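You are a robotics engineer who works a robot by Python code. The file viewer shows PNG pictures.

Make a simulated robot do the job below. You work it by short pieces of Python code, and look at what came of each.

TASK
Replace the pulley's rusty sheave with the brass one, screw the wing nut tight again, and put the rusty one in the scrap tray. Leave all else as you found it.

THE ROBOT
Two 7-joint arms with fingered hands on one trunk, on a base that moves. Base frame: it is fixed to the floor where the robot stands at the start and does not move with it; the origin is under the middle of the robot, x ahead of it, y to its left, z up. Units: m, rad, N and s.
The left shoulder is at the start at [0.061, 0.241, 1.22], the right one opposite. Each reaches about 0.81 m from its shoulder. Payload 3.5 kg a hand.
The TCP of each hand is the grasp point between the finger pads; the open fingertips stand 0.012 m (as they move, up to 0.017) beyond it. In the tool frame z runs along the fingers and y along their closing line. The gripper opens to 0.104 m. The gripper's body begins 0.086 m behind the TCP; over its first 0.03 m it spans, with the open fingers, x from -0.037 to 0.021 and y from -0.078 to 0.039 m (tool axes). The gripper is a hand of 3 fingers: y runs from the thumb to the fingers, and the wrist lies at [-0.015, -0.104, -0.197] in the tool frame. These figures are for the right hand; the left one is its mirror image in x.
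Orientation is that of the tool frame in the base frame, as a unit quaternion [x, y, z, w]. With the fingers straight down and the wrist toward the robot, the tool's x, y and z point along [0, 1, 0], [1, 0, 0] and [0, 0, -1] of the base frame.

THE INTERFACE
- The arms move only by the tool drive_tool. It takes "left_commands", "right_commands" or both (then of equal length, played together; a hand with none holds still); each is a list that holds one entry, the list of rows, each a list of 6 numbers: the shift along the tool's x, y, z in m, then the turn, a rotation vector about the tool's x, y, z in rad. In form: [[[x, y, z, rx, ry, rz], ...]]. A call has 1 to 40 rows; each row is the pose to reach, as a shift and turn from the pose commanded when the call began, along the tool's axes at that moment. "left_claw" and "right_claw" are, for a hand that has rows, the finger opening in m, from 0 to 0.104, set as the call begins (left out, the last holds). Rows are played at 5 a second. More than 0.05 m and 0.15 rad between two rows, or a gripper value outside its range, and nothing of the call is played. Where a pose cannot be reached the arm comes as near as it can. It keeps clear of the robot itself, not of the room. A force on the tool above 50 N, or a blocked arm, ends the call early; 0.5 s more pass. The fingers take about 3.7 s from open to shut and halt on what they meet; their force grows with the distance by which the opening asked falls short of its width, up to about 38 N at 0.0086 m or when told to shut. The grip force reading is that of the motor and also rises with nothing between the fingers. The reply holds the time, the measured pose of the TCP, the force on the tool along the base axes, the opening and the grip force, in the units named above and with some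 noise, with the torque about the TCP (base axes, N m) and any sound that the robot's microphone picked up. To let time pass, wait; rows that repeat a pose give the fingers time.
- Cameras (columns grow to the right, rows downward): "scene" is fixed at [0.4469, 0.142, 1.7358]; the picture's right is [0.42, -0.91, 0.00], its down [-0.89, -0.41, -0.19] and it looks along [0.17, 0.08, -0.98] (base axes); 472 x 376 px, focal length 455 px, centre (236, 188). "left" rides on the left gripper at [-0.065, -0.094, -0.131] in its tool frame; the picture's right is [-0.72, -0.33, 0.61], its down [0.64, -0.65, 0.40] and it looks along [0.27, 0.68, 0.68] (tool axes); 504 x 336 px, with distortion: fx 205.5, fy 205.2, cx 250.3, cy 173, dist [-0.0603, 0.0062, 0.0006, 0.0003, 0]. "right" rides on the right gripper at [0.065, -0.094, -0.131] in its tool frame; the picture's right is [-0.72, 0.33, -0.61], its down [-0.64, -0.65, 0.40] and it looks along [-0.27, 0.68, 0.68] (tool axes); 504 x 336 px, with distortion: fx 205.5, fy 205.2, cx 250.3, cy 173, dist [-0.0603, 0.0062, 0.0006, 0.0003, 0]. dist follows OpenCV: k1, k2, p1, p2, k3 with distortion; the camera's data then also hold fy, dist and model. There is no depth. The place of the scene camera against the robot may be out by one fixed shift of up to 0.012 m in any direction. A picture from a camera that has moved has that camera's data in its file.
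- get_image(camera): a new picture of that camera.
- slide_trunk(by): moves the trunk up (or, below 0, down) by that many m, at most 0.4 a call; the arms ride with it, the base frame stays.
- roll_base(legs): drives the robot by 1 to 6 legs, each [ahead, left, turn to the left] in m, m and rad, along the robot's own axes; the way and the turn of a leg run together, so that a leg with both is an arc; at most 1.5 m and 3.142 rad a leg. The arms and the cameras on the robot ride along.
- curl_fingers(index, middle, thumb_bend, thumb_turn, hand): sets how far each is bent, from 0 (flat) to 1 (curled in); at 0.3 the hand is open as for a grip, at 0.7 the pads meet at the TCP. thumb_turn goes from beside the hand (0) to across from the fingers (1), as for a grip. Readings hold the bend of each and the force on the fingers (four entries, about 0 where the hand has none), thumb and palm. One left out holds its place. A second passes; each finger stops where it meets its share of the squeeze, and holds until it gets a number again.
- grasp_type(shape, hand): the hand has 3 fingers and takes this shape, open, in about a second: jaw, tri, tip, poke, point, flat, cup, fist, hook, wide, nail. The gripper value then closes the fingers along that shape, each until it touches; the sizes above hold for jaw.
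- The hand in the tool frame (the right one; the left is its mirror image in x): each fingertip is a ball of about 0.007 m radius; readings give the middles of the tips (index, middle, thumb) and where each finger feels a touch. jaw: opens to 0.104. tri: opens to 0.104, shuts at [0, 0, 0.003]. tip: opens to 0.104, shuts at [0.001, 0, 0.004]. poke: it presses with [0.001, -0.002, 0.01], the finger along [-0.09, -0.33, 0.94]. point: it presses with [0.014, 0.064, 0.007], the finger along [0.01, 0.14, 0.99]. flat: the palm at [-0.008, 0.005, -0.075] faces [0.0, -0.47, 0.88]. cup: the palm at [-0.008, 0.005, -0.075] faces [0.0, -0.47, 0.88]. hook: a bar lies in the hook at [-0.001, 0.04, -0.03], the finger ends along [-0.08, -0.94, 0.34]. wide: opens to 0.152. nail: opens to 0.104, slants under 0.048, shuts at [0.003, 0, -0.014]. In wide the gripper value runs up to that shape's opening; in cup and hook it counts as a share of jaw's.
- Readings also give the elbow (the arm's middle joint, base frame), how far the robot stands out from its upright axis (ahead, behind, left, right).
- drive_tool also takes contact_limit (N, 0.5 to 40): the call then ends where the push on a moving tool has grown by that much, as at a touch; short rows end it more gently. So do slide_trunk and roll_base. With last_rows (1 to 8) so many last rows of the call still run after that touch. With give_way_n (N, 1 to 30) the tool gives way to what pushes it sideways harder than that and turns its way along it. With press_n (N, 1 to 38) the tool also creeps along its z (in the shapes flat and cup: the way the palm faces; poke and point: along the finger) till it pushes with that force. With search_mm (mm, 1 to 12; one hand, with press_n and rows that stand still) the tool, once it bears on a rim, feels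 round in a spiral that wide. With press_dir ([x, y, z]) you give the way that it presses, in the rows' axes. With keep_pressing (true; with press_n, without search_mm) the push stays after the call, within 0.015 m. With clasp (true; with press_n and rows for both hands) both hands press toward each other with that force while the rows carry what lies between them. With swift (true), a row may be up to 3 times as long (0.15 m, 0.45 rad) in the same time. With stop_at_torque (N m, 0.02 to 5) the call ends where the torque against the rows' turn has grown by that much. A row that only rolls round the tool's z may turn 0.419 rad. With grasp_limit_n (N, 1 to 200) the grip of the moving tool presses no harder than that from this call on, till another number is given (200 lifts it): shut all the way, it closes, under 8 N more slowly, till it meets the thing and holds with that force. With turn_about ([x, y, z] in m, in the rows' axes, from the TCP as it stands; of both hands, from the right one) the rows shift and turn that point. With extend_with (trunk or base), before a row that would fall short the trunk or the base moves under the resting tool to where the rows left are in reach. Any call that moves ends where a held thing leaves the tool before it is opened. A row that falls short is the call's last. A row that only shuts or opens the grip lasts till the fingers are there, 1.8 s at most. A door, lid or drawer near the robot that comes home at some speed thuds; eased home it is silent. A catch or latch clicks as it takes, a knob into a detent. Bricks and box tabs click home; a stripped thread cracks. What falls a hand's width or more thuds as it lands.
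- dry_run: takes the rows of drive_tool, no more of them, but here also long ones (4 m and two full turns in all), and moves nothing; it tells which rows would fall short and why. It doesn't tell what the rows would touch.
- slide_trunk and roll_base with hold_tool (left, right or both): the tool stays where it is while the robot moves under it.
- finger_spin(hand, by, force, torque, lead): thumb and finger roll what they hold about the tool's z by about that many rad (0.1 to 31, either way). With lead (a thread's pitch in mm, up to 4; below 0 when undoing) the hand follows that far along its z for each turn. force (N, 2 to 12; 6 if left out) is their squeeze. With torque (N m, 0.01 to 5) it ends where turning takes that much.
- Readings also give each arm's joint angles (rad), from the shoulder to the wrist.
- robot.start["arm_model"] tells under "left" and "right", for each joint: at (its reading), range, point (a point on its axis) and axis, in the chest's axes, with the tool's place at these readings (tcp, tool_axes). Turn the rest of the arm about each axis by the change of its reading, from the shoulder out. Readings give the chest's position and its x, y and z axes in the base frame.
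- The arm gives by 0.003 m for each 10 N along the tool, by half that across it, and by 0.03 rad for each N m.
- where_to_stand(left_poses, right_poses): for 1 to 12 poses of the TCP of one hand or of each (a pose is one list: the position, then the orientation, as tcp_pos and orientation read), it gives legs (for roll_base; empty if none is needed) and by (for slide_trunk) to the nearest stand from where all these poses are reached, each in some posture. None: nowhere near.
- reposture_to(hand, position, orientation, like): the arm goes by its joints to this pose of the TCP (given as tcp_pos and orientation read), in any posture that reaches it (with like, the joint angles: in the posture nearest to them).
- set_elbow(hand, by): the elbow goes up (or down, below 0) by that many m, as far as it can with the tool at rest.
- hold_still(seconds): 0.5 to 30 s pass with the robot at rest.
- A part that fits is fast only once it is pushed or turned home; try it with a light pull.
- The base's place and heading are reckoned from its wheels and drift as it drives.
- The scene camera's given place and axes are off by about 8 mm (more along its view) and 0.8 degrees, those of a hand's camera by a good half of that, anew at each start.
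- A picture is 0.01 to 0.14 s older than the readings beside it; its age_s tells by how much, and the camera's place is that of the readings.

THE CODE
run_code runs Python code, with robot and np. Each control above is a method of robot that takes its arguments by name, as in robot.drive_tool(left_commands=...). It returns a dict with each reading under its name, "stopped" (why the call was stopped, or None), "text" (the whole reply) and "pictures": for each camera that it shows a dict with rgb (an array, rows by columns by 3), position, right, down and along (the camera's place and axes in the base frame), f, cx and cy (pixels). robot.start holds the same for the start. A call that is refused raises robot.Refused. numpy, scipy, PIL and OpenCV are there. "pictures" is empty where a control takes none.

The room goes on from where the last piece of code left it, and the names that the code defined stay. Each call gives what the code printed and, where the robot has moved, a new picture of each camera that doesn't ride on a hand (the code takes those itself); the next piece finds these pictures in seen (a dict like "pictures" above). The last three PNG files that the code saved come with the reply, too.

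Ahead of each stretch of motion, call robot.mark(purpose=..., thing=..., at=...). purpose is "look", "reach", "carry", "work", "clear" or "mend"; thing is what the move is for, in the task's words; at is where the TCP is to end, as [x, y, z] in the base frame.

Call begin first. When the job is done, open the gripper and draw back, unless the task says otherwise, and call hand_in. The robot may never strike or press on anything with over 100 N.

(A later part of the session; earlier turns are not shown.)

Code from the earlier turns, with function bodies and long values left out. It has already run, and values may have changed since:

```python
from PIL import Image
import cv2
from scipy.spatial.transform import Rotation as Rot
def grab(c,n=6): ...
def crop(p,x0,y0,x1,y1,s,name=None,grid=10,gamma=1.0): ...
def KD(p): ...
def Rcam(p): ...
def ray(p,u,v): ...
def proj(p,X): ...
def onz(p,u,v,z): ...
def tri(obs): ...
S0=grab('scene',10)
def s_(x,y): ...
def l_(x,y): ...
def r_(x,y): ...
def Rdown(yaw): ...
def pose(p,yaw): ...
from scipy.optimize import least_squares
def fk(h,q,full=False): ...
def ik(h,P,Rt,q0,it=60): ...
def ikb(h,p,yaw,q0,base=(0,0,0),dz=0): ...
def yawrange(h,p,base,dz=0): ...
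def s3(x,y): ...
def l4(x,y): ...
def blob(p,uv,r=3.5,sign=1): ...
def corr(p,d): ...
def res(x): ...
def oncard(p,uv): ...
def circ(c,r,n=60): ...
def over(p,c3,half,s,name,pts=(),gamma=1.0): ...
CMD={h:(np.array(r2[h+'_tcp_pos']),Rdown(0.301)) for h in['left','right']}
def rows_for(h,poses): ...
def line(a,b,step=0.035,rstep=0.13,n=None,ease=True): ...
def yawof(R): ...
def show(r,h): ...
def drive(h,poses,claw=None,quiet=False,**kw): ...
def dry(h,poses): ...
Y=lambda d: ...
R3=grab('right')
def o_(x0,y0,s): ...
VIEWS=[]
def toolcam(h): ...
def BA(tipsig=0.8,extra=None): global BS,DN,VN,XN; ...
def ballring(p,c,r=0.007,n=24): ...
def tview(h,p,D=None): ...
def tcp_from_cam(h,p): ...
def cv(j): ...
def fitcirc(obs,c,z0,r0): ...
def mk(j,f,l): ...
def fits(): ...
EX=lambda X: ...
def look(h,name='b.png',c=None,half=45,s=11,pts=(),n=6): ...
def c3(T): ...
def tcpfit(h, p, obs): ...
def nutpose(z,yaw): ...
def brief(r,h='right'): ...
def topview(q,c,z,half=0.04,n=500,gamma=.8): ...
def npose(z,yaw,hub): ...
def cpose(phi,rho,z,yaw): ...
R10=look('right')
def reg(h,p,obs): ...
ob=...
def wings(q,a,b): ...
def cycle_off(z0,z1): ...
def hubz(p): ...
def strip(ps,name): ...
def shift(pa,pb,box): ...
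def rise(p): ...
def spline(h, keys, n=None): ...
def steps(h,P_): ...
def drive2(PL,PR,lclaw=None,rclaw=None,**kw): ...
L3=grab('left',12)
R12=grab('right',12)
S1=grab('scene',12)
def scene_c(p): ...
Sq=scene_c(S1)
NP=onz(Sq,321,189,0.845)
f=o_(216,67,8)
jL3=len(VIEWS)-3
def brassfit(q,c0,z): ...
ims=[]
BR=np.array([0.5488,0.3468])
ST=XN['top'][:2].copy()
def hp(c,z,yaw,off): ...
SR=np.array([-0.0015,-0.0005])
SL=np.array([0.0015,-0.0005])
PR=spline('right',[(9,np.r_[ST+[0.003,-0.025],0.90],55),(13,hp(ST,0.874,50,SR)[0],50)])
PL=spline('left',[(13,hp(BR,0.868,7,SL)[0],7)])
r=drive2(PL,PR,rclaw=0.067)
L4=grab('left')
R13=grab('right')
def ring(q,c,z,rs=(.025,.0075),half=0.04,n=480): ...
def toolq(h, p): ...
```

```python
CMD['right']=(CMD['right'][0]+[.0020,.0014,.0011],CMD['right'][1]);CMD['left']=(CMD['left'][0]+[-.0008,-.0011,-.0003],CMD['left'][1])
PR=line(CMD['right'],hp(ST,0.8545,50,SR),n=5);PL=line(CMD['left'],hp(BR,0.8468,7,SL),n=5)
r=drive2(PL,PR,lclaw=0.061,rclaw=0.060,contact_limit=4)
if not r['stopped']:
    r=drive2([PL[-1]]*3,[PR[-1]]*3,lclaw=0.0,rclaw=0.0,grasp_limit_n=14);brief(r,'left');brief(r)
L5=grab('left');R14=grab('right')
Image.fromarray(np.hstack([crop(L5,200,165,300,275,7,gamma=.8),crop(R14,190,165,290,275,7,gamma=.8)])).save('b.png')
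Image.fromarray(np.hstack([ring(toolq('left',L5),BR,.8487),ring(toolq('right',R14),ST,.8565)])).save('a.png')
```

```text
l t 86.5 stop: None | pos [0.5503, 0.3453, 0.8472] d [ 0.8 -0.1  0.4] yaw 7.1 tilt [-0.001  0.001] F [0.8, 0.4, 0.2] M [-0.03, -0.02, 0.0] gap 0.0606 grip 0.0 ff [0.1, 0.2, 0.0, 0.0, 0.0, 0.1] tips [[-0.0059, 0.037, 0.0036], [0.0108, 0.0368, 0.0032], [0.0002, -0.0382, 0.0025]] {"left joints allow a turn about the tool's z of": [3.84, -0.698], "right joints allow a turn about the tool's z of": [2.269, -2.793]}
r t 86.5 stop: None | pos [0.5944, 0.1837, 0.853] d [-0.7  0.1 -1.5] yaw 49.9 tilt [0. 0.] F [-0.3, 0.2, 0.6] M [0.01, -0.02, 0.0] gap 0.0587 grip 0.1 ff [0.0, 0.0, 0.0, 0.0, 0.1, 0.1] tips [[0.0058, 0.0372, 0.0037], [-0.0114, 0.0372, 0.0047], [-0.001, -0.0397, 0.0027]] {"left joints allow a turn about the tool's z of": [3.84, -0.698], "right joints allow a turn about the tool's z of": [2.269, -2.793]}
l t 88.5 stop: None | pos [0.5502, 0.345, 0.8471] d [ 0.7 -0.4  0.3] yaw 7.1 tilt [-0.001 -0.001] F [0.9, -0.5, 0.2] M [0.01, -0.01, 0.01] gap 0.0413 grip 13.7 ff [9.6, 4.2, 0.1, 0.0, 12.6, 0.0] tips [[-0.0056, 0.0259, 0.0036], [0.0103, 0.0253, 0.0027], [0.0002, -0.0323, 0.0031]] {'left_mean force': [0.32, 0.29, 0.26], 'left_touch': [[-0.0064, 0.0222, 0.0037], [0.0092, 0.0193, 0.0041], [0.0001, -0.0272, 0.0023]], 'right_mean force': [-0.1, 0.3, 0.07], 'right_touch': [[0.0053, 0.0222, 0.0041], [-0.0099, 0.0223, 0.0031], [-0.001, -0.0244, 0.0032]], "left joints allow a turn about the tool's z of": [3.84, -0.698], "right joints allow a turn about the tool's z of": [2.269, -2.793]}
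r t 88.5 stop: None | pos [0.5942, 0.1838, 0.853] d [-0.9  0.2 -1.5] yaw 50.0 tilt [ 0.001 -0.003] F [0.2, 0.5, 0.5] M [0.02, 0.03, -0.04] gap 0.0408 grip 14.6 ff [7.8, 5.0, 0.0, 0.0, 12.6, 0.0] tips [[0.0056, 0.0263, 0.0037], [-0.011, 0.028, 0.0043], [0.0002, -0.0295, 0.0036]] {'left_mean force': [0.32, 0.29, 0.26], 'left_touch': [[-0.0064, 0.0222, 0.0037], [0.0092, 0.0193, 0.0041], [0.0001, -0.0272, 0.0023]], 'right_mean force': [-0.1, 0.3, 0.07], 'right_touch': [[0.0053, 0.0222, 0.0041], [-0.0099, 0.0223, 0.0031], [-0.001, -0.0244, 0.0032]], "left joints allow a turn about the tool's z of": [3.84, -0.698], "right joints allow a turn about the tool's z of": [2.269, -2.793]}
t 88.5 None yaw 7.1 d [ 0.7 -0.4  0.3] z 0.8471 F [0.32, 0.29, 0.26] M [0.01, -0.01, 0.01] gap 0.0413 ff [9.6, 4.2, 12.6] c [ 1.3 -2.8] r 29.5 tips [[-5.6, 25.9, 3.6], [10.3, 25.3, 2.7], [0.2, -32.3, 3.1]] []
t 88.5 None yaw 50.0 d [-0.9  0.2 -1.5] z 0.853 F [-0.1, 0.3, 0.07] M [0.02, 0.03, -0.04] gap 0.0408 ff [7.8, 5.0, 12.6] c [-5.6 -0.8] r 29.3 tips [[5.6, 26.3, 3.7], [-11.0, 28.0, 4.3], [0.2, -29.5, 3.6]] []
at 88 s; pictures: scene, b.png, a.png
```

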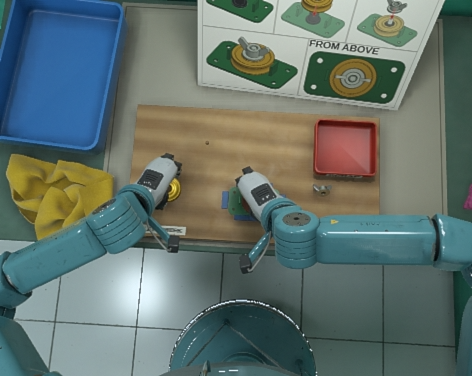

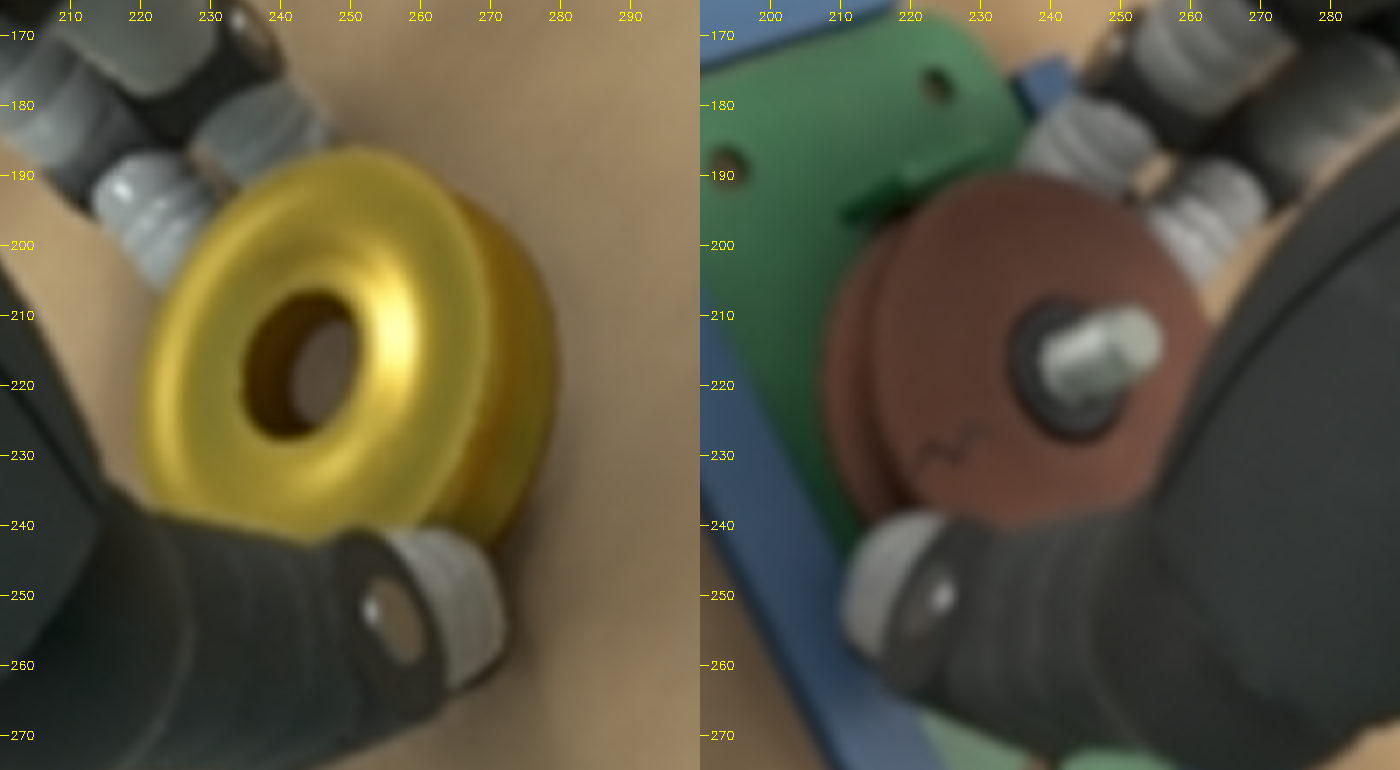

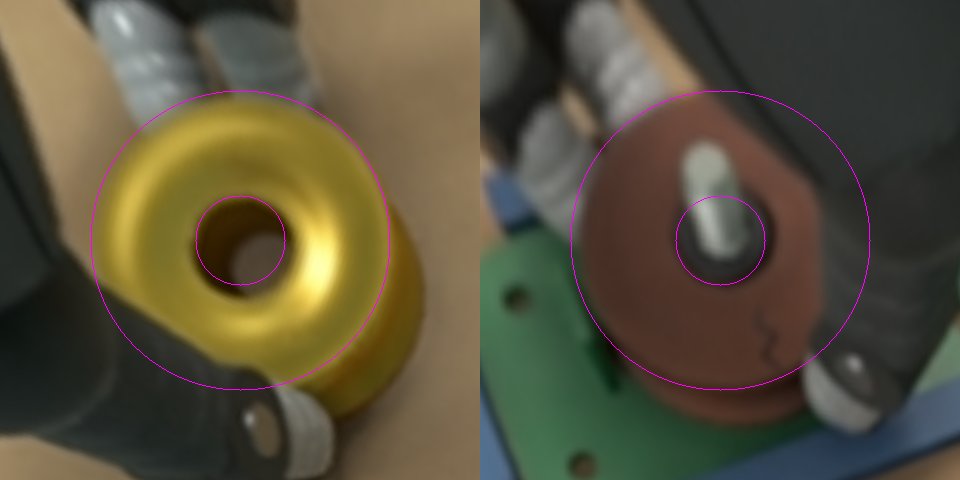

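```python
TR=np.mean([onz(Sq,*s3(*u),0.866) for u in [(950,358),(1130,365),(1128,527),(942,520)]],0);print(TR)
robot.mark(purpose='carry',thing='rusty sheave',at=[float(TR[0]),float(TR[1]),0.85])
zs_=[.002,.005,.009,.014,.019,.024,.029,.034]
PR=[(CMD['right'][0]+[0,0,d],CMD['right'][1]) for d in zs_];PL=[(CMD['left'][0]+[0,0,d],CMD['left'][1]) for d in zs_]
r=drive2(PL,PR,contact_limit=9)
L6=grab('left');R15=grab('right')
Image.fromarray(np.hstack([crop(L6,200,165,300,275,7,gamma=.8),crop(R15,190,165,290,275,7,gamma=.8)])).save('b.png')
```

```text
[0.76426152 0.06088343 0.866     ]
l t 90.5 stop: None | pos [0.5493, 0.3458, 0.8809] d [-0.2  0.4  0.1] yaw 7.1 tilt [-0.001 -0.001] F [-0.5, -0.4, -2.1] M [0.04, 0.01, 0.0] gap 0.041 grip 14.1 ff [8.9, 4.1, 0.0, 0.0, 13.1, 0.0] tips [[-0.0056, 0.0259, 0.0036], [0.0103, 0.0253, 0.0027], [0.0002, -0.0323, 0.0031]] {'left_touch': [[-0.0055, 0.0204, 0.0034], [0.0086, 0.0204, 0.0041], [-0.0001, -0.0273, 0.0031]], 'right_touch': [[0.0046, 0.0236, 0.0033], [-0.0103, 0.0227, 0.0042], [-0.0012, -0.0255, 0.0026]], "left joints allow a turn about the tool's z of": [3.84, -1.92], "right joints allow a turn about the tool's z of": [2.269, -2.967]}
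r t 90.5 stop: None | pos [0.5922, 0.1837, 0.888] d [-2.9  0.1 -0.5] yaw 50.0 tilt [ 0.001 -0.003] F [0.3, 0.4, -2.5] M [0.02, -0.01, -0.03] gap 0.0407 grip 14.2 ff [7.8, 5.1, 0.0, 0.0, 12.6, 0.0] tips [[0.0056, 0.0263, 0.0037], [-0.011, 0.028, 0.0043], [0.0002, -0.0295, 0.0036]] {'left_touch': [[-0.0055, 0.0204, 0.0034], [0.0086, 0.0204, 0.0041], [-0.0001, -0.0273, 0.0031]], 'right_touch': [[0.0046, 0.0236, 0.0033], [-0.0103, 0.0227, 0.0042], [-0.0012, -0.0255, 0.0026]], "left joints allow a turn about the tool's z of": [3.84, -1.92], "right joints allow a turn about the tool's z of": [2.269, -2.967]}
at 90 s; pictures: scene, b.png
```

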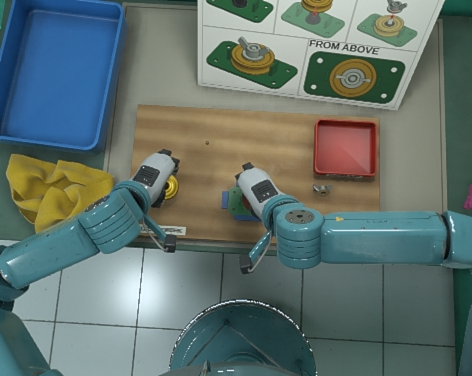

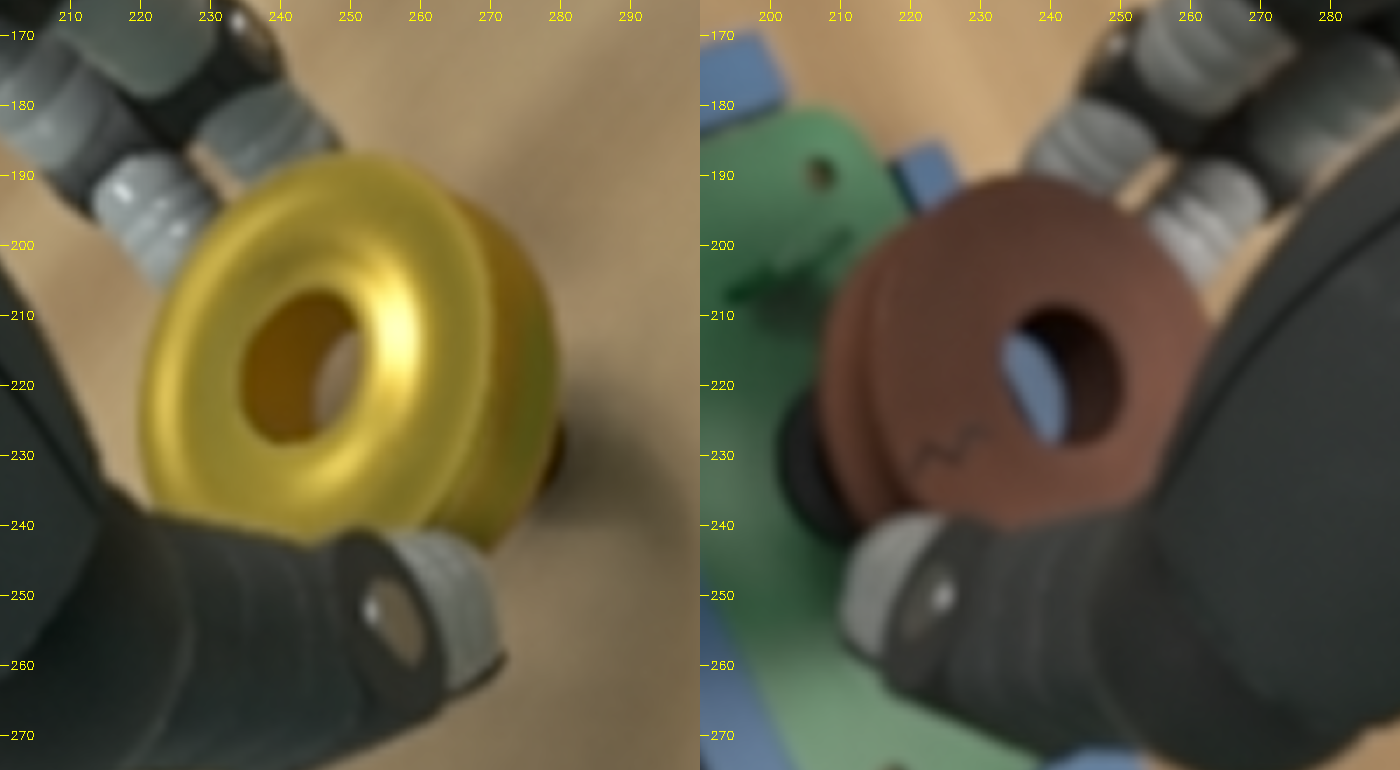

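```python
SL2=np.array([0.0005,-0.0012])
pr=CMD['right'][0];pl=CMD['left'][0]
PR=spline('right',[(3,pr+[.02,-.014,.007],51),(11,np.r_[TR[:2]+[-.003,.002],0.892],60),(15,np.r_[TR[:2],0.860],60)])
PL=spline('left',[(4,pl+[.003,-.012,.009],7),(13,hp(ST+[0,.002],0.890,7,SL2)[0],7),(15,hp(ST,0.886,7,SL2)[0],7)])
print(steps('right',PR),steps('left',PL))
r=drive2(PL,PR)
L7=grab('left');R16=grab('right');S2=grab('scene')
crop(L7,0,0,504,336,2,'a.png',grid=20);crop(R16,0,0,504,336,2,'b.png',grid=20);crop(S2,140,150,350,250,6,'c.png');
```

```text
(np.float64(0.031), 0.027) (np.float64(0.024), 0.0)
l t 94.0 stop: None | pos [0.5966, 0.1818, 0.8846] d [-0.6 -0.1 -1.4] yaw 7.1 tilt [-0.001 -0.001] F [0.1, 0.0, -2.3] M [0.02, 0.02, 0.0] gap 0.0402 grip 14.2 ff [8.9, 3.9, 0.0, 0.0, 12.7, 0.0] tips [[-0.0056, 0.0259, 0.0036], [0.0107, 0.0242, 0.0037], [-0.0019, -0.0319, 0.0033]] {'left_touch': [[-0.0063, 0.0204, 0.0034], [0.0083, 0.0198, 0.0045], [-0.0011, -0.0264, 0.003]], 'right_touch': [[0.0048, 0.0228, 0.0044], [-0.0105, 0.0246, 0.0036], [-0.0019, -0.0239, 0.0031]], "left joints allow a turn about the tool's z of": [4.014, -1.571], "right joints allow a turn about the tool's z of": [2.793, -1.396]}
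r t 94.0 stop: None | pos [0.7633, 0.0595, 0.8592] d [-1.  -1.4 -0.8] yaw 59.9 tilt [0. 0.] F [0.6, 0.2, -1.2] M [0.01, -0.03, 0.01] gap 0.04 grip 13.8 ff [8.0, 5.3, 0.0, 0.0, 12.7, 0.0] tips [[0.0056, 0.0263, 0.0037], [-0.011, 0.028, 0.0043], [-0.0009, -0.0293, 0.0026]] {'left_touch': [[-0.0063, 0.0204, 0.0034], [0.0083, 0.0198, 0.0045], [-0.0011, -0.0264, 0.003]], 'right_touch': [[0.0048, 0.0228, 0.0044], [-0.0105, 0.0246, 0.0036], [-0.0019, -0.0239, 0.0031]], "left joints allow a turn about the tool's z of": [4.014, -1.571], "right joints allow a turn about the tool's z of": [2.793, -1.396]}
at 94 s; pictures: scene, a.png, b.png, c.png
```

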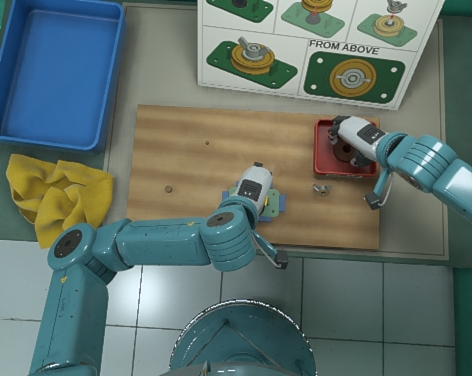

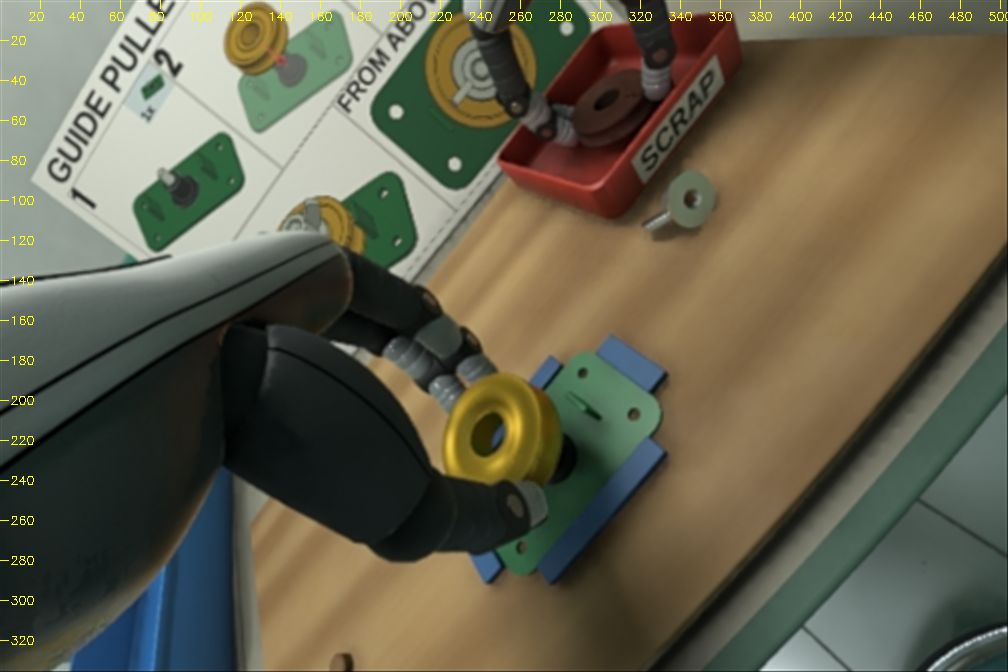

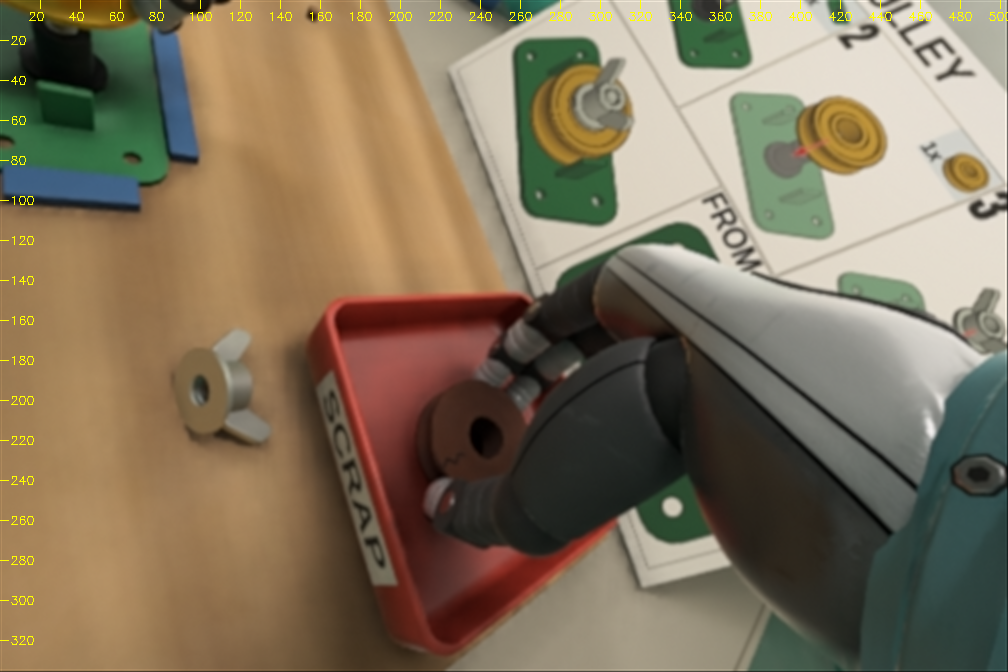

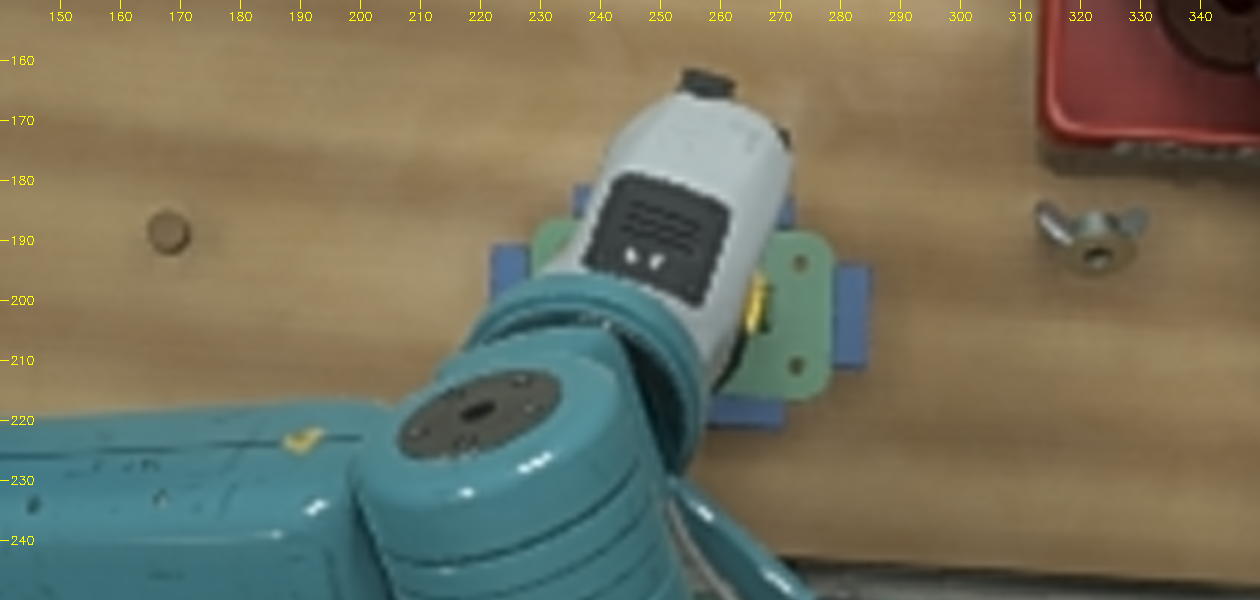

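```python
def hole(p,uv,r=4):
    pp=dict(p);a=p['rgb'];pp['rgb']=np.repeat((a[...,0]-a[...,1]*.85)[...,None],3,2);return blob(pp,uv,r)
obl7={'hFR':hole(L7,(291,186)),'hNR':hole(L7,(317,207)),'hNL':hole(L7,(261,274)),'c1':blob(L7,(198,56),5),'c4':blob(L7,(227.5,82),5)}
ql7=reg('left',L7,obl7)
tz=tcp_from_cam('left',L7)[2]+(ql7['position']-corr(L7,DN[1])['position'])[2];print(tz)
Image.fromarray(np.hstack([ring(ql7,ST,tz+.0017),ring(ql7,ST,0.8395,rs=(.0125,)),ring(ql7,ST,tz-.0115)])).save('a.png')
over(ql7,np.r_[ST,.85],70,7,'b.png',[np.array(list(XN.values()))]);
```

```text
reg shift [-0.3  0.2  0.6] res 0.2
0.8857523769647034
b.png origin 199 155 scale 7
at 94 s; pictures: a.png, b.png
```

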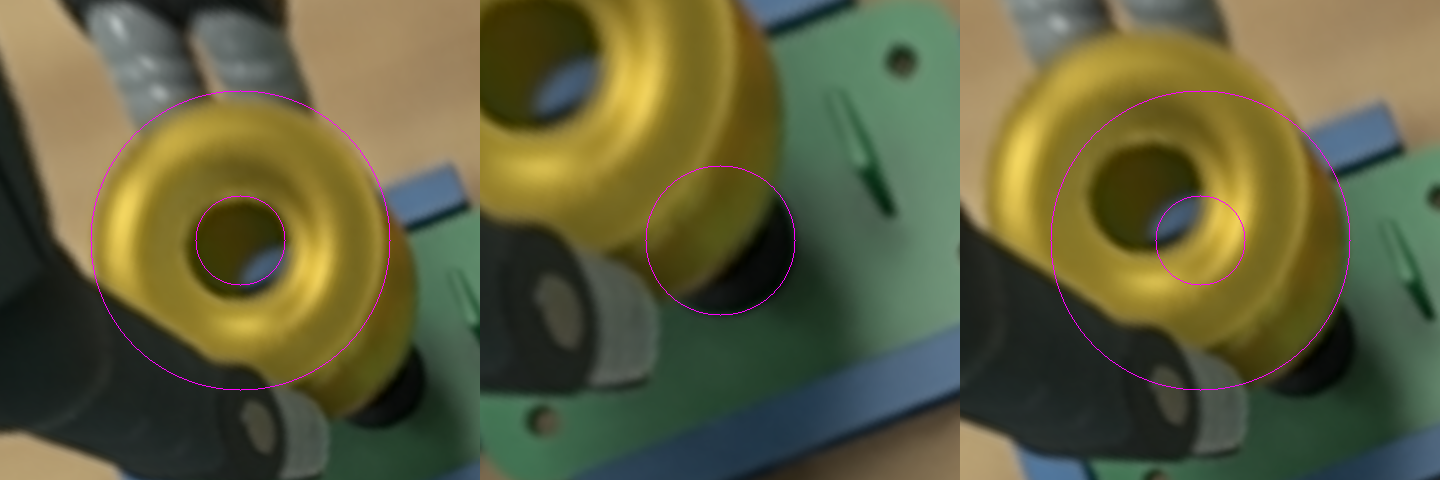

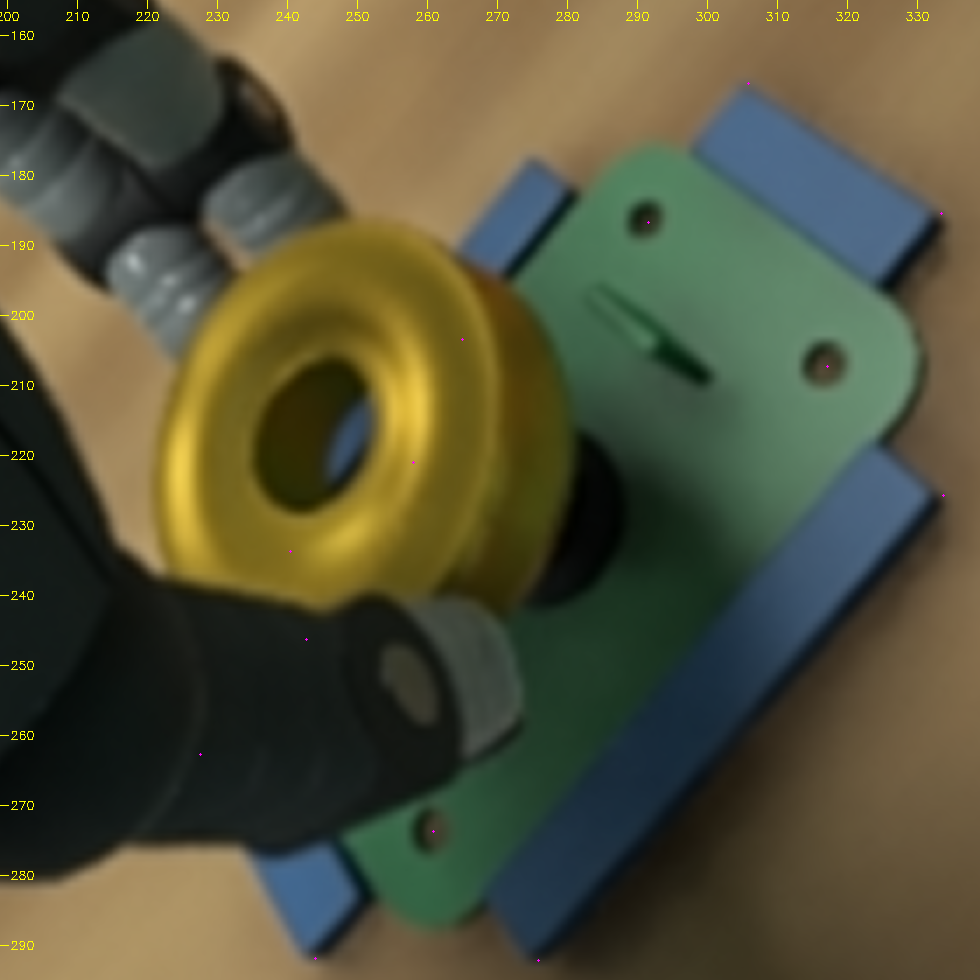

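```python
import re
def fixcmd(h,r,P_,start):
    m=re.search(r'row (\d+)',r['stopped'] or '')
    if not m: return
    i=int(m.group(1))-1;a=(P_[i-1] if i else start);b=P_[i];CMD[h]=((a[0]+b[0])/2,a[1]*Rot.from_rotvec((a[1].inv()*b[1]).as_rotvec()/2))
s0=CMD['right'];P_=line(s0,(np.r_[TR[:2],0.845],Y(60)),n=6,ease=False)
r=drive('right',P_,contact_limit=3);fixcmd('right',r,P_,s0)
if r['stopped']: CMD['right'][0][2]=r['right_tcp_pos'][2]+.0003
robot.mark(purpose='carry',thing='brass sheave',at=[0.598,0.182,0.854])
s0=CMD['left'];b=s0[0]+[.0014,0,0]
P_=[(np.r_[b[:2],z],s0[1]) for z in[.884,.880,.875,.871,.868,.865,.862,.859,.856,.854,.852]]
r=drive('left',P_,contact_limit=5);fixcmd('left',r,P_,s0)
L8=look('left',c=np.r_[ST,.856],half=50,s=9);R17=grab('right');crop(R17,0,0,504,336,2,'a.png',grid=20);
```

```text
r t 95.5 stop: stopped in row 5 (right hand): the force on the tool changed by as much as was asked; the commanded pose now lies on the row's line, as far along as the tool got | pos [0.7638, 0.0602, 0.8515] d [-0.5 -0.7  6.5] yaw 59.9 tilt [0.001 0.002] F [0.5, 0.0, 0.8] M [-0.01, -0.03, -0.02] gap 0.0408 grip 14.3 ff [8.0, 5.5, 0.1, 0.0, 12.8, 0.1] tips [[0.0056, 0.0263, 0.0037], [-0.011, 0.028, 0.0043], [0.0005, -0.0295, 0.0031]] {'left_touch': [[-0.0059, 0.0208, 0.004], [0.0076, 0.0199, 0.0038], [-0.0008, -0.0267, 0.0024]], 'right_touch': [[0.0051, 0.0235, 0.0038], [-0.0086, 0.0237, 0.0057], [-0.0006, -0.0244, 0.0033]], "right joints allow a turn about the tool's z of": [2.793, -1.396], 'stopped in row 5 (right hand)': "the force on the tool changed by as much as was asked; the commanded pose now lies on the row's line, as far along as the tool got"}
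l t 98.6 stop: stopped in row 11 (left hand): the force on the tool changed by as much as was asked; the commanded pose now lies on the row's line, as far along as the tool got | pos [0.6002, 0.1828, 0.8526] d [1.6 0.9 0.6] yaw 7.1 tilt [-0.001  0.001] F [-0.4, -0.4, 0.2] M [-0.02, 0.01, 0.0] gap 0.0397 grip 13.9 ff [9.2, 4.5, 0.0, 0.0, 14.0, 0.1] tips [[-0.0055, 0.025, 0.0036], [0.0107, 0.0238, 0.0037], [0.0013, -0.0315, 0.0029]] {'left_touch': [[-0.0062, 0.0208, 0.0045], [0.0079, 0.0203, 0.0047], [0.0001, -0.0271, 0.0038]], 'right_touch': [[0.005, 0.0229, 0.0046], [-0.0096, 0.0228, 0.0047], [-0.0013, -0.0254, 0.003]], "left joints allow a turn about the tool's z of": [4.014, -0.349], 'stopped in row 11 (left hand)': "the force on the tool changed by as much as was asked; the commanded pose now lies on the row's line, as far along as the tool got"}
b.png origin 193 166 scale 9
at 99 s; pictures: scene, b.png, a.png
```

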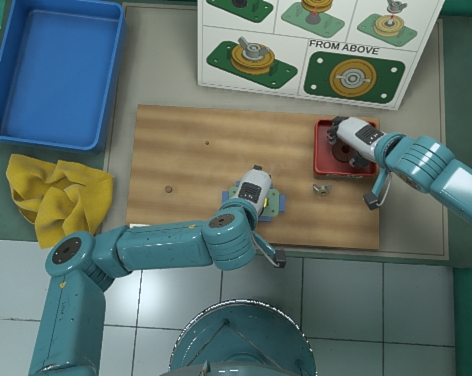

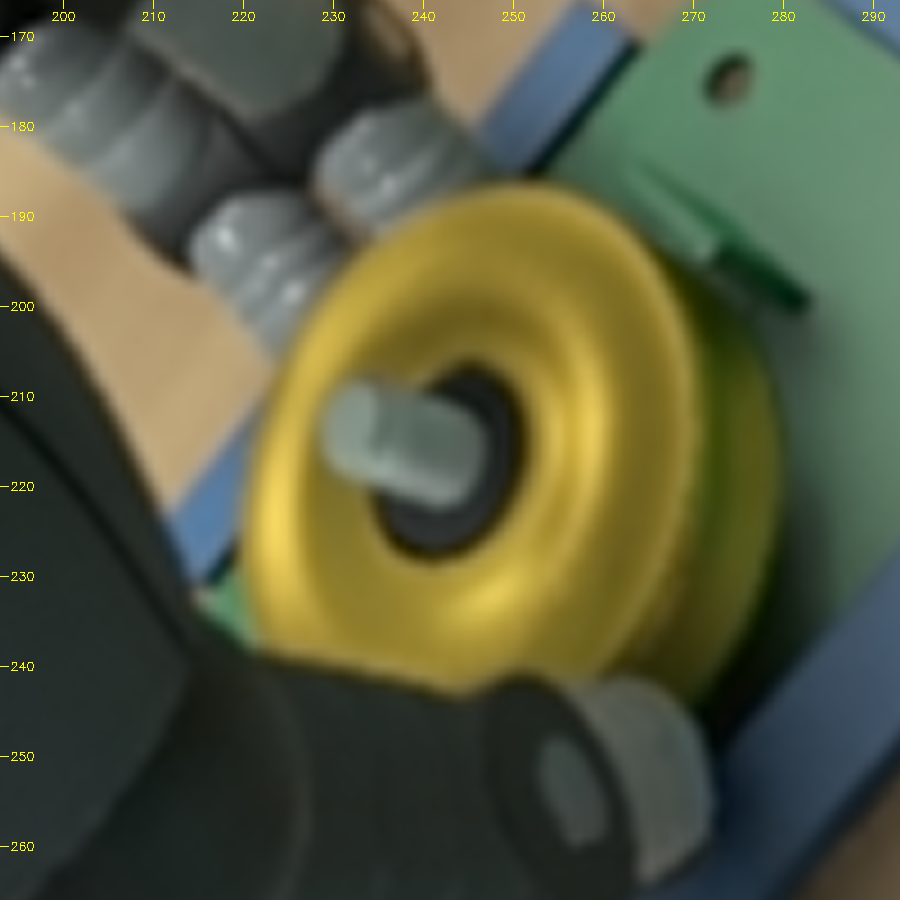

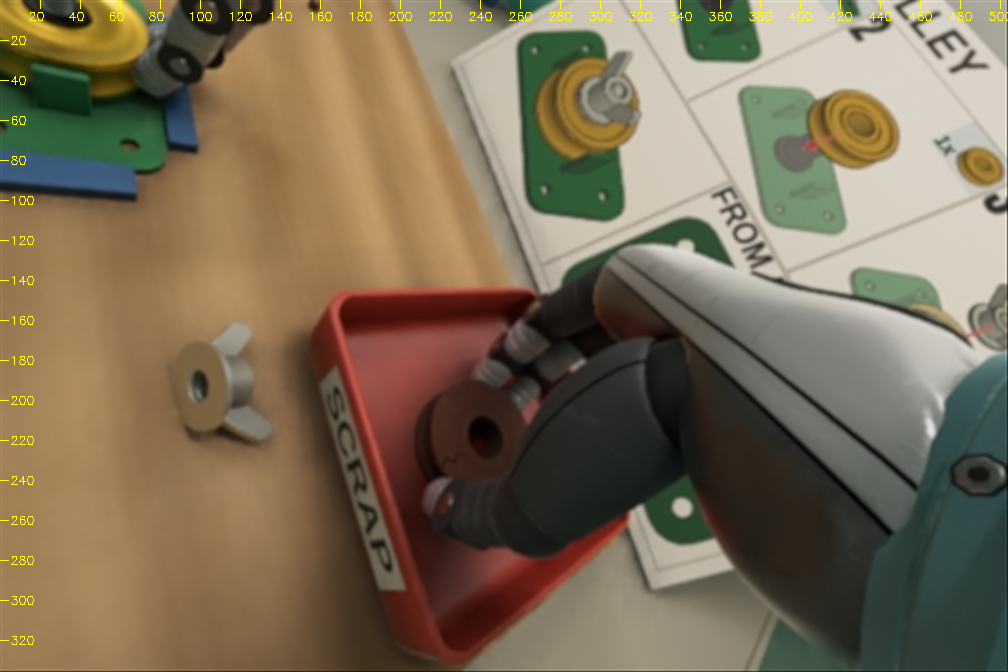

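```python
R17=grab('right',12);L8=grab('left',12)
qr=reg('right',R17,{'hFR':hole(R17,(64.5,72),5),'c5':blob(R17,(273,94.5),4),'c6':blob(R17,(301,98),4),'br_n':(67.5,97.5),'br_f':(99,74)})
q0=corr(L8,DN[1]);pp=lambda k:proj(q0,XN[k])[0]
ql=reg('left',L8,{'hFR':hole(L8,pp('hFR')),'hNR':hole(L8,pp('hNR')),'c1':blob(L8,pp('c1'),5),'c4':blob(L8,pp('c4'),5)})
Sq=scene_c(S2);print(onz(Sq,*hole(S2,(273.3,193.6),2.5),.838)-XN['hFR'],onz(Sq,*hole(S2,(272.7,211),2.5),.838)-XN['hNR'])
over(qr,NP,38,13,'a.png',gamma=.8);over(ql,NP,30,16,'b.png',gamma=.8);
```

```text
reg shift [-15.5 -19.5  10.3] res 30.5
reg shift [ 0.7 -0.5 -0.5] res 0.1
[-0.00087938 -0.00061353  0.00037044] [-1.63831899e-04 -3.06082493e-04  3.44791393e-05]
a.png origin 99 132 scale 13
b.png origin 297 50 scale 16
at 99 s; pictures: a.png, b.png
```

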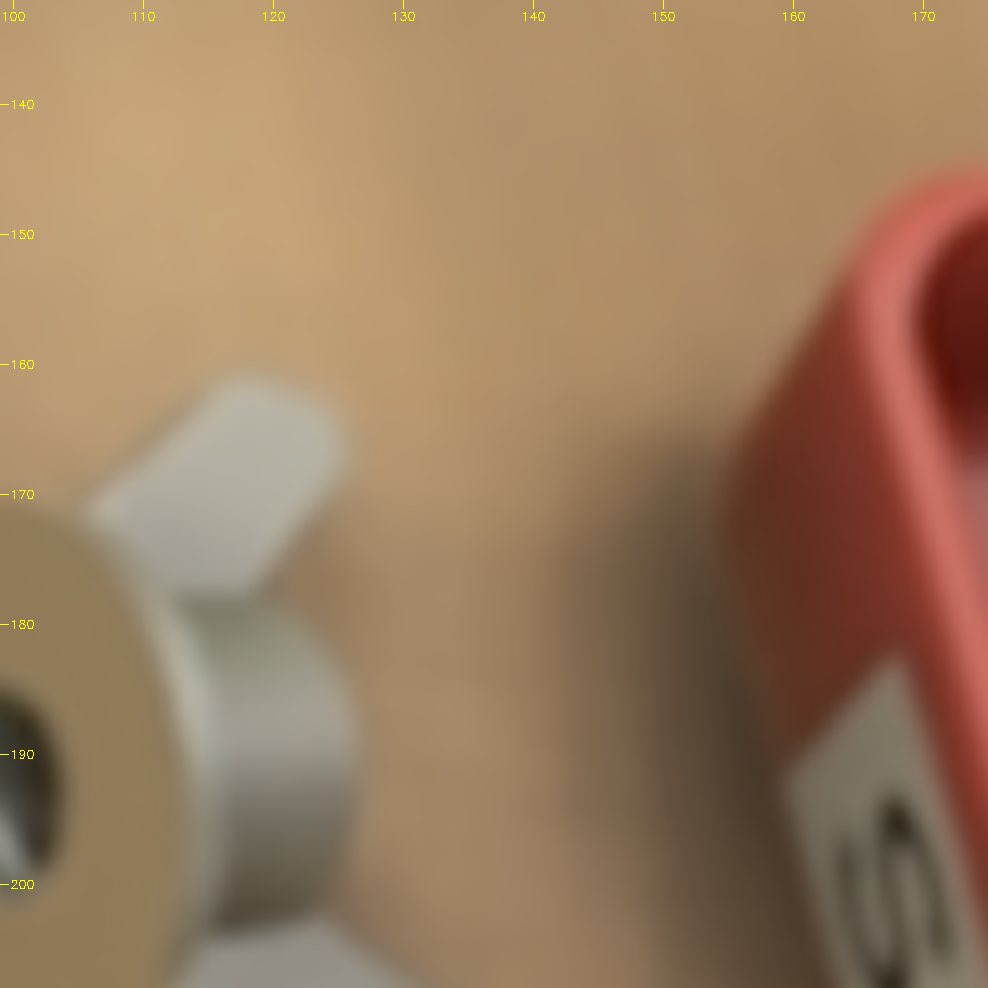

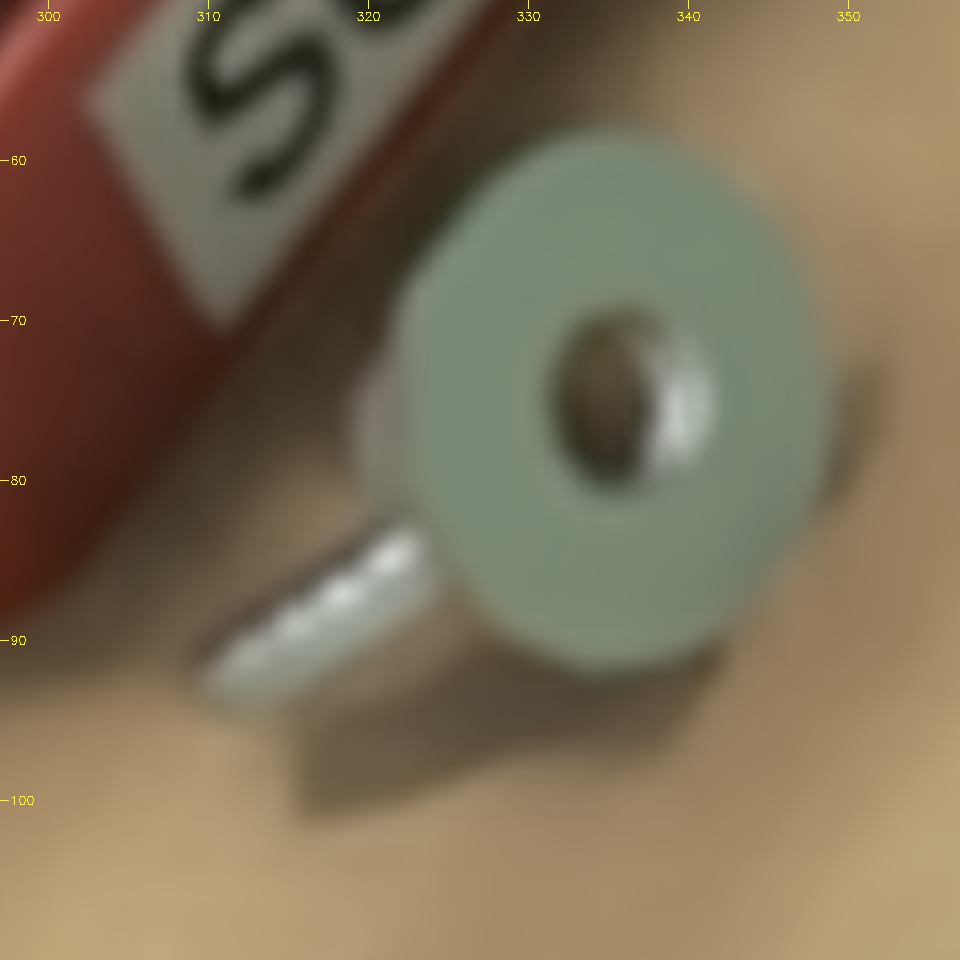

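```python
q0=corr(R17,DN[2]);print({k:proj(q0,XN[k])[0].round(1) for k in['hFR','c5','c6','br_n','br_f','c1','c4','knot']})
pp=lambda k:proj(q0,XN[k])[0]
qr=reg('right',R17,{'hFR':hole(R17,(64.5,72),5),'c5':blob(R17,(273,94.5),4),'c6':blob(R17,(301,98),4),'br_f':(67.5,97.0),'c4':blob(R17,(341,253.5),6.5)})
over(qr,NP,38,13,'a.png',gamma=.8);over(Sq,NP,20,17,'b.png',gamma=.8);
```

```text
{'hFR': array([64. , 73.1]), 'c5': array([271.6,  94.6]), 'c6': array([300.4,  97.7]), 'br_n': array([-5.9, 89.5]), 'br_f': array([66.5, 96.6]), 'c1': array([342.3, 123.1]), 'c4': array([295.5, 143.1]), 'knot': array([155.6,   2.9])}
reg shift [-0.6  0.4 -0.5] res 110.0
a.png origin 71 148 scale 13
b.png origin 300 169 scale 17
at 99 s; pictures: a.png, b.png
```

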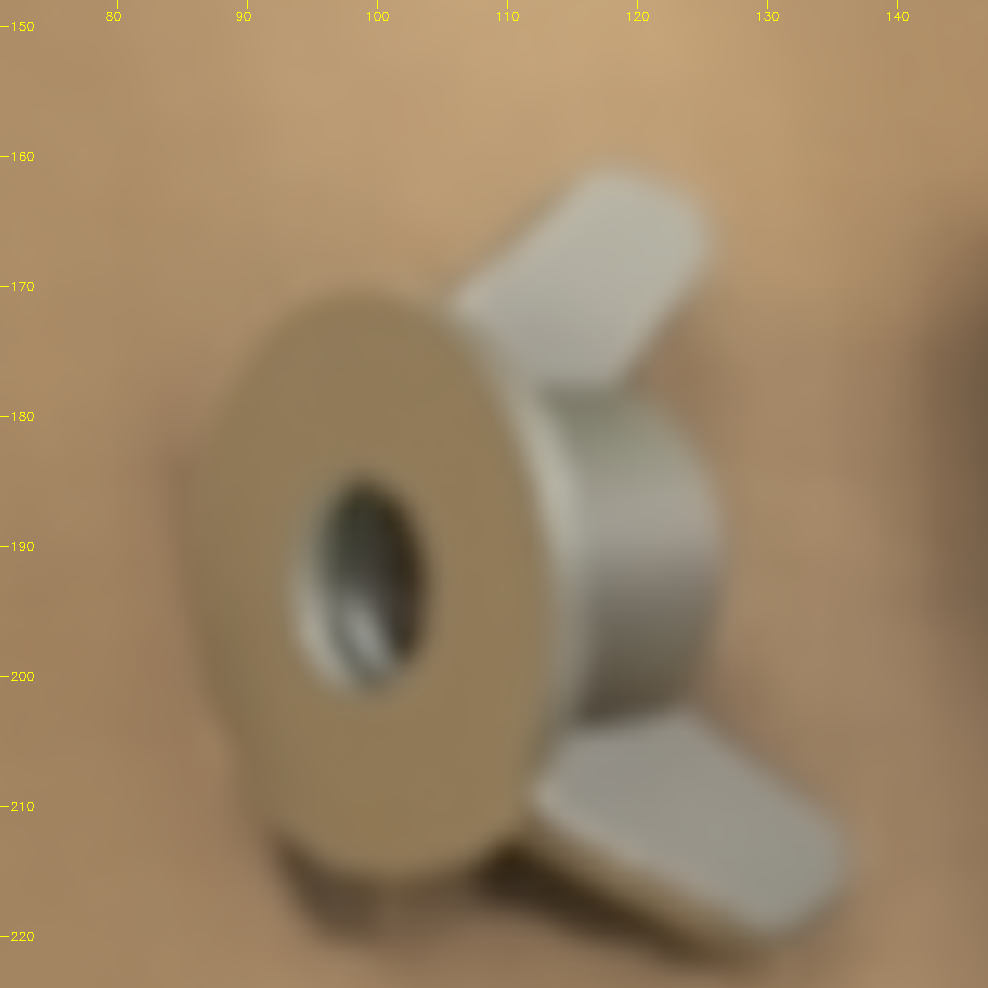

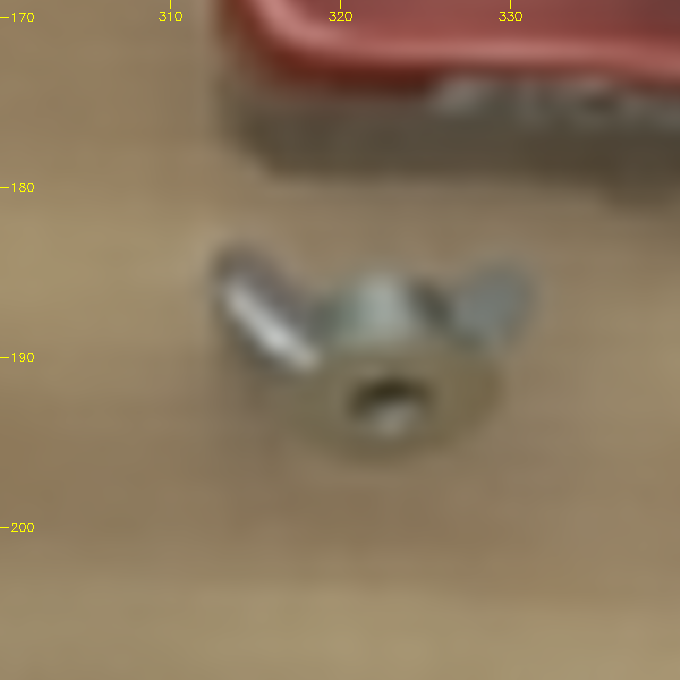

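```python
qr=reg('right',R17,{'hFR':hole(R17,(64.5,72),5),'c5':blob(R17,(273,94.5),4),'c6':blob(R17,(301,98),4),'br_f':(67.5,97.0)})
fr=o_(71,148,13);fl=o_(297,50,16);fs=o_(300,169,17)
FL=[(qr,fr(*u)) for u in[(350,290),(450,318),(520,430),(552,600),(540,750),(490,835),(400,880),(300,845),(235,740),(195,560),(215,430),(270,330)]]+[(ql,fl(*u)) for u in[(600,122),(720,165),(805,270),(835,400),(800,540),(710,640),(610,675),(500,630),(430,510),(410,380),(440,250),(510,155)]]
BO=[(qr,fr(*u)) for u in[(365,478),(425,570),(375,692),(295,600),(310,520),(410,660)]]+[(ql,fl(*u)) for u in[(620,305),(715,400),(640,495),(550,400)]]
WA=[(455,300),(600,168),(715,235),(615,385)];WB=[(535,800),(775,940),(855,855),(690,708)]
def inplane(q,uv,c,R,h=0):
    o,d=ray(q,*uv);o=R.inv().apply(o-c);d=R.inv().apply(d);return o+d*(h-o[2])/d[2]
az=np.array([.88,.4,-.3]);az/=np.linalg.norm(az);ax=np.cross([0,0,1],az);ax/=np.linalg.norm(ax)
Rn0=Rot.from_matrix(np.array([ax,np.cross(az,ax),az]).T)   # x: to the left wing, y: up
def resn(x):
    c=x[:3];R=Rn0*Rot.from_rotvec(x[3:6]);w=x[8:16].reshape(4,2)
    r=[(np.linalg.norm(inplane(q,uv,c,R))-x[6])/.0004 for q,uv in FL]+[(np.linalg.norm(inplane(q,uv,c,R))-x[7])/.0004 for q,uv in BO]
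    for s,W in[(1,WA),(-1,WB)]:
        r+=list(((proj(qr,c+R.apply(np.c_[s*w[:,0],[.0018]*4,w[:,1]]))-np.array([fr(*u) for u in W]))/.7).ravel())
    r+=list((proj(ql,c+R.apply([w[1,0],0,w[1,1]]))[0]-fl(232,690))/1.)
    r+=list((proj(Sq,c)[0]-fs(390,408))/.5)
    return np.array(r)
o=least_squares(resn,np.r_[NP,0,0,0.3,.0127,.0047,.012,.003,.019,.015,.016,.02,.008,.011],x_scale=.001,loss='soft_l1')
Cn=o.x[:3];Rn=Rn0*Rot.from_rotvec(o.x[3:6]);WG=o.x[8:16].reshape(4,2);print(o.cost,Cn.round(4),o.x[6:8].round(4),WG.round(4));print(Rn.as_matrix().T.round(3))
def nutmodel():
    P=[circ([0,0,0],.0127,40),circ([0,0,.0022],.0127,40),circ([0,0,0],.0046,20),circ([0,0,.0114],.0082,30)]
    for s in(1,-1):
        for t in(.0018,-.0018):
            for a,b in zip(WG,WG[1:]): P.append(np.array([[s*(a[0]+(b[0]-a[0])*u),t,a[1]+(b[1]-a[1])*u] for u in np.linspace(0,1,7)]))
    return np.vstack(P)
NM=nutmodel();W=Cn+Rn.apply(NM);print('lowest',[W[a:b,2].min().round(4) for a,b in[(0,80),(100,130),(130,172),(172,214)]])
Image.fromarray(np.hstack([over(qr,NP,38,9,None,[W]),over(ql,NP,38,9,None,[W])])).save('a.png')
print('tray near rim',onz(Sq,*fs(300,100),.866),onz(Sq,*fs(680,110),.866),tri([(qr,fr(1263,445)),(ql,fl(88,103))]),tri([(qr,fr(1150,570)),(ql,fl(225,335))]))
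```

```text
reg shift [-0.5  0.  -0. ] res 0.4
12.257209612272439 [0.6678 0.0641 0.848 ] [0.0133 0.0048] [[0.0113 0.0049]
 [0.0195 0.0142]
 [0.0162 0.0196]
 [0.0081 0.0126]]
[[-0.381  0.911  0.155]
 [ 0.41   0.017  0.912]
 [ 0.829  0.411 -0.38 ]]
lowest [np.float64(0.8355), np.float64(0.8361), np.float64(0.8415), np.float64(0.8364)]
None origin 71 147 scale 9
None origin 289 42 scale 9
Traceback (most recent call last):
  File "code42", line 29, in <module>
    print('tray near rim',onz(Sq,*fs(300,100),.866),onz(Sq,*fs(680,110),.866),tri([(qr,fr(1263,445)),(ql,fl(88,103))]),tri([(qr,fr(1150,570)),(ql,fl(225,335))]))
                                                                              ~~~^^^^^^^^^^^^^^^^^^^^^^^^^^^^^^^^^^^^^
  File "code2", line 40, in tri
    A=np.zeros((3,3));b=np.zeros(3);rs=[ray(*o) for o in obs]
                                        ~~~^^^^
TypeError: ray() missing 1 required positional argument: 'v'
at 99 s; pictures: a.png
```

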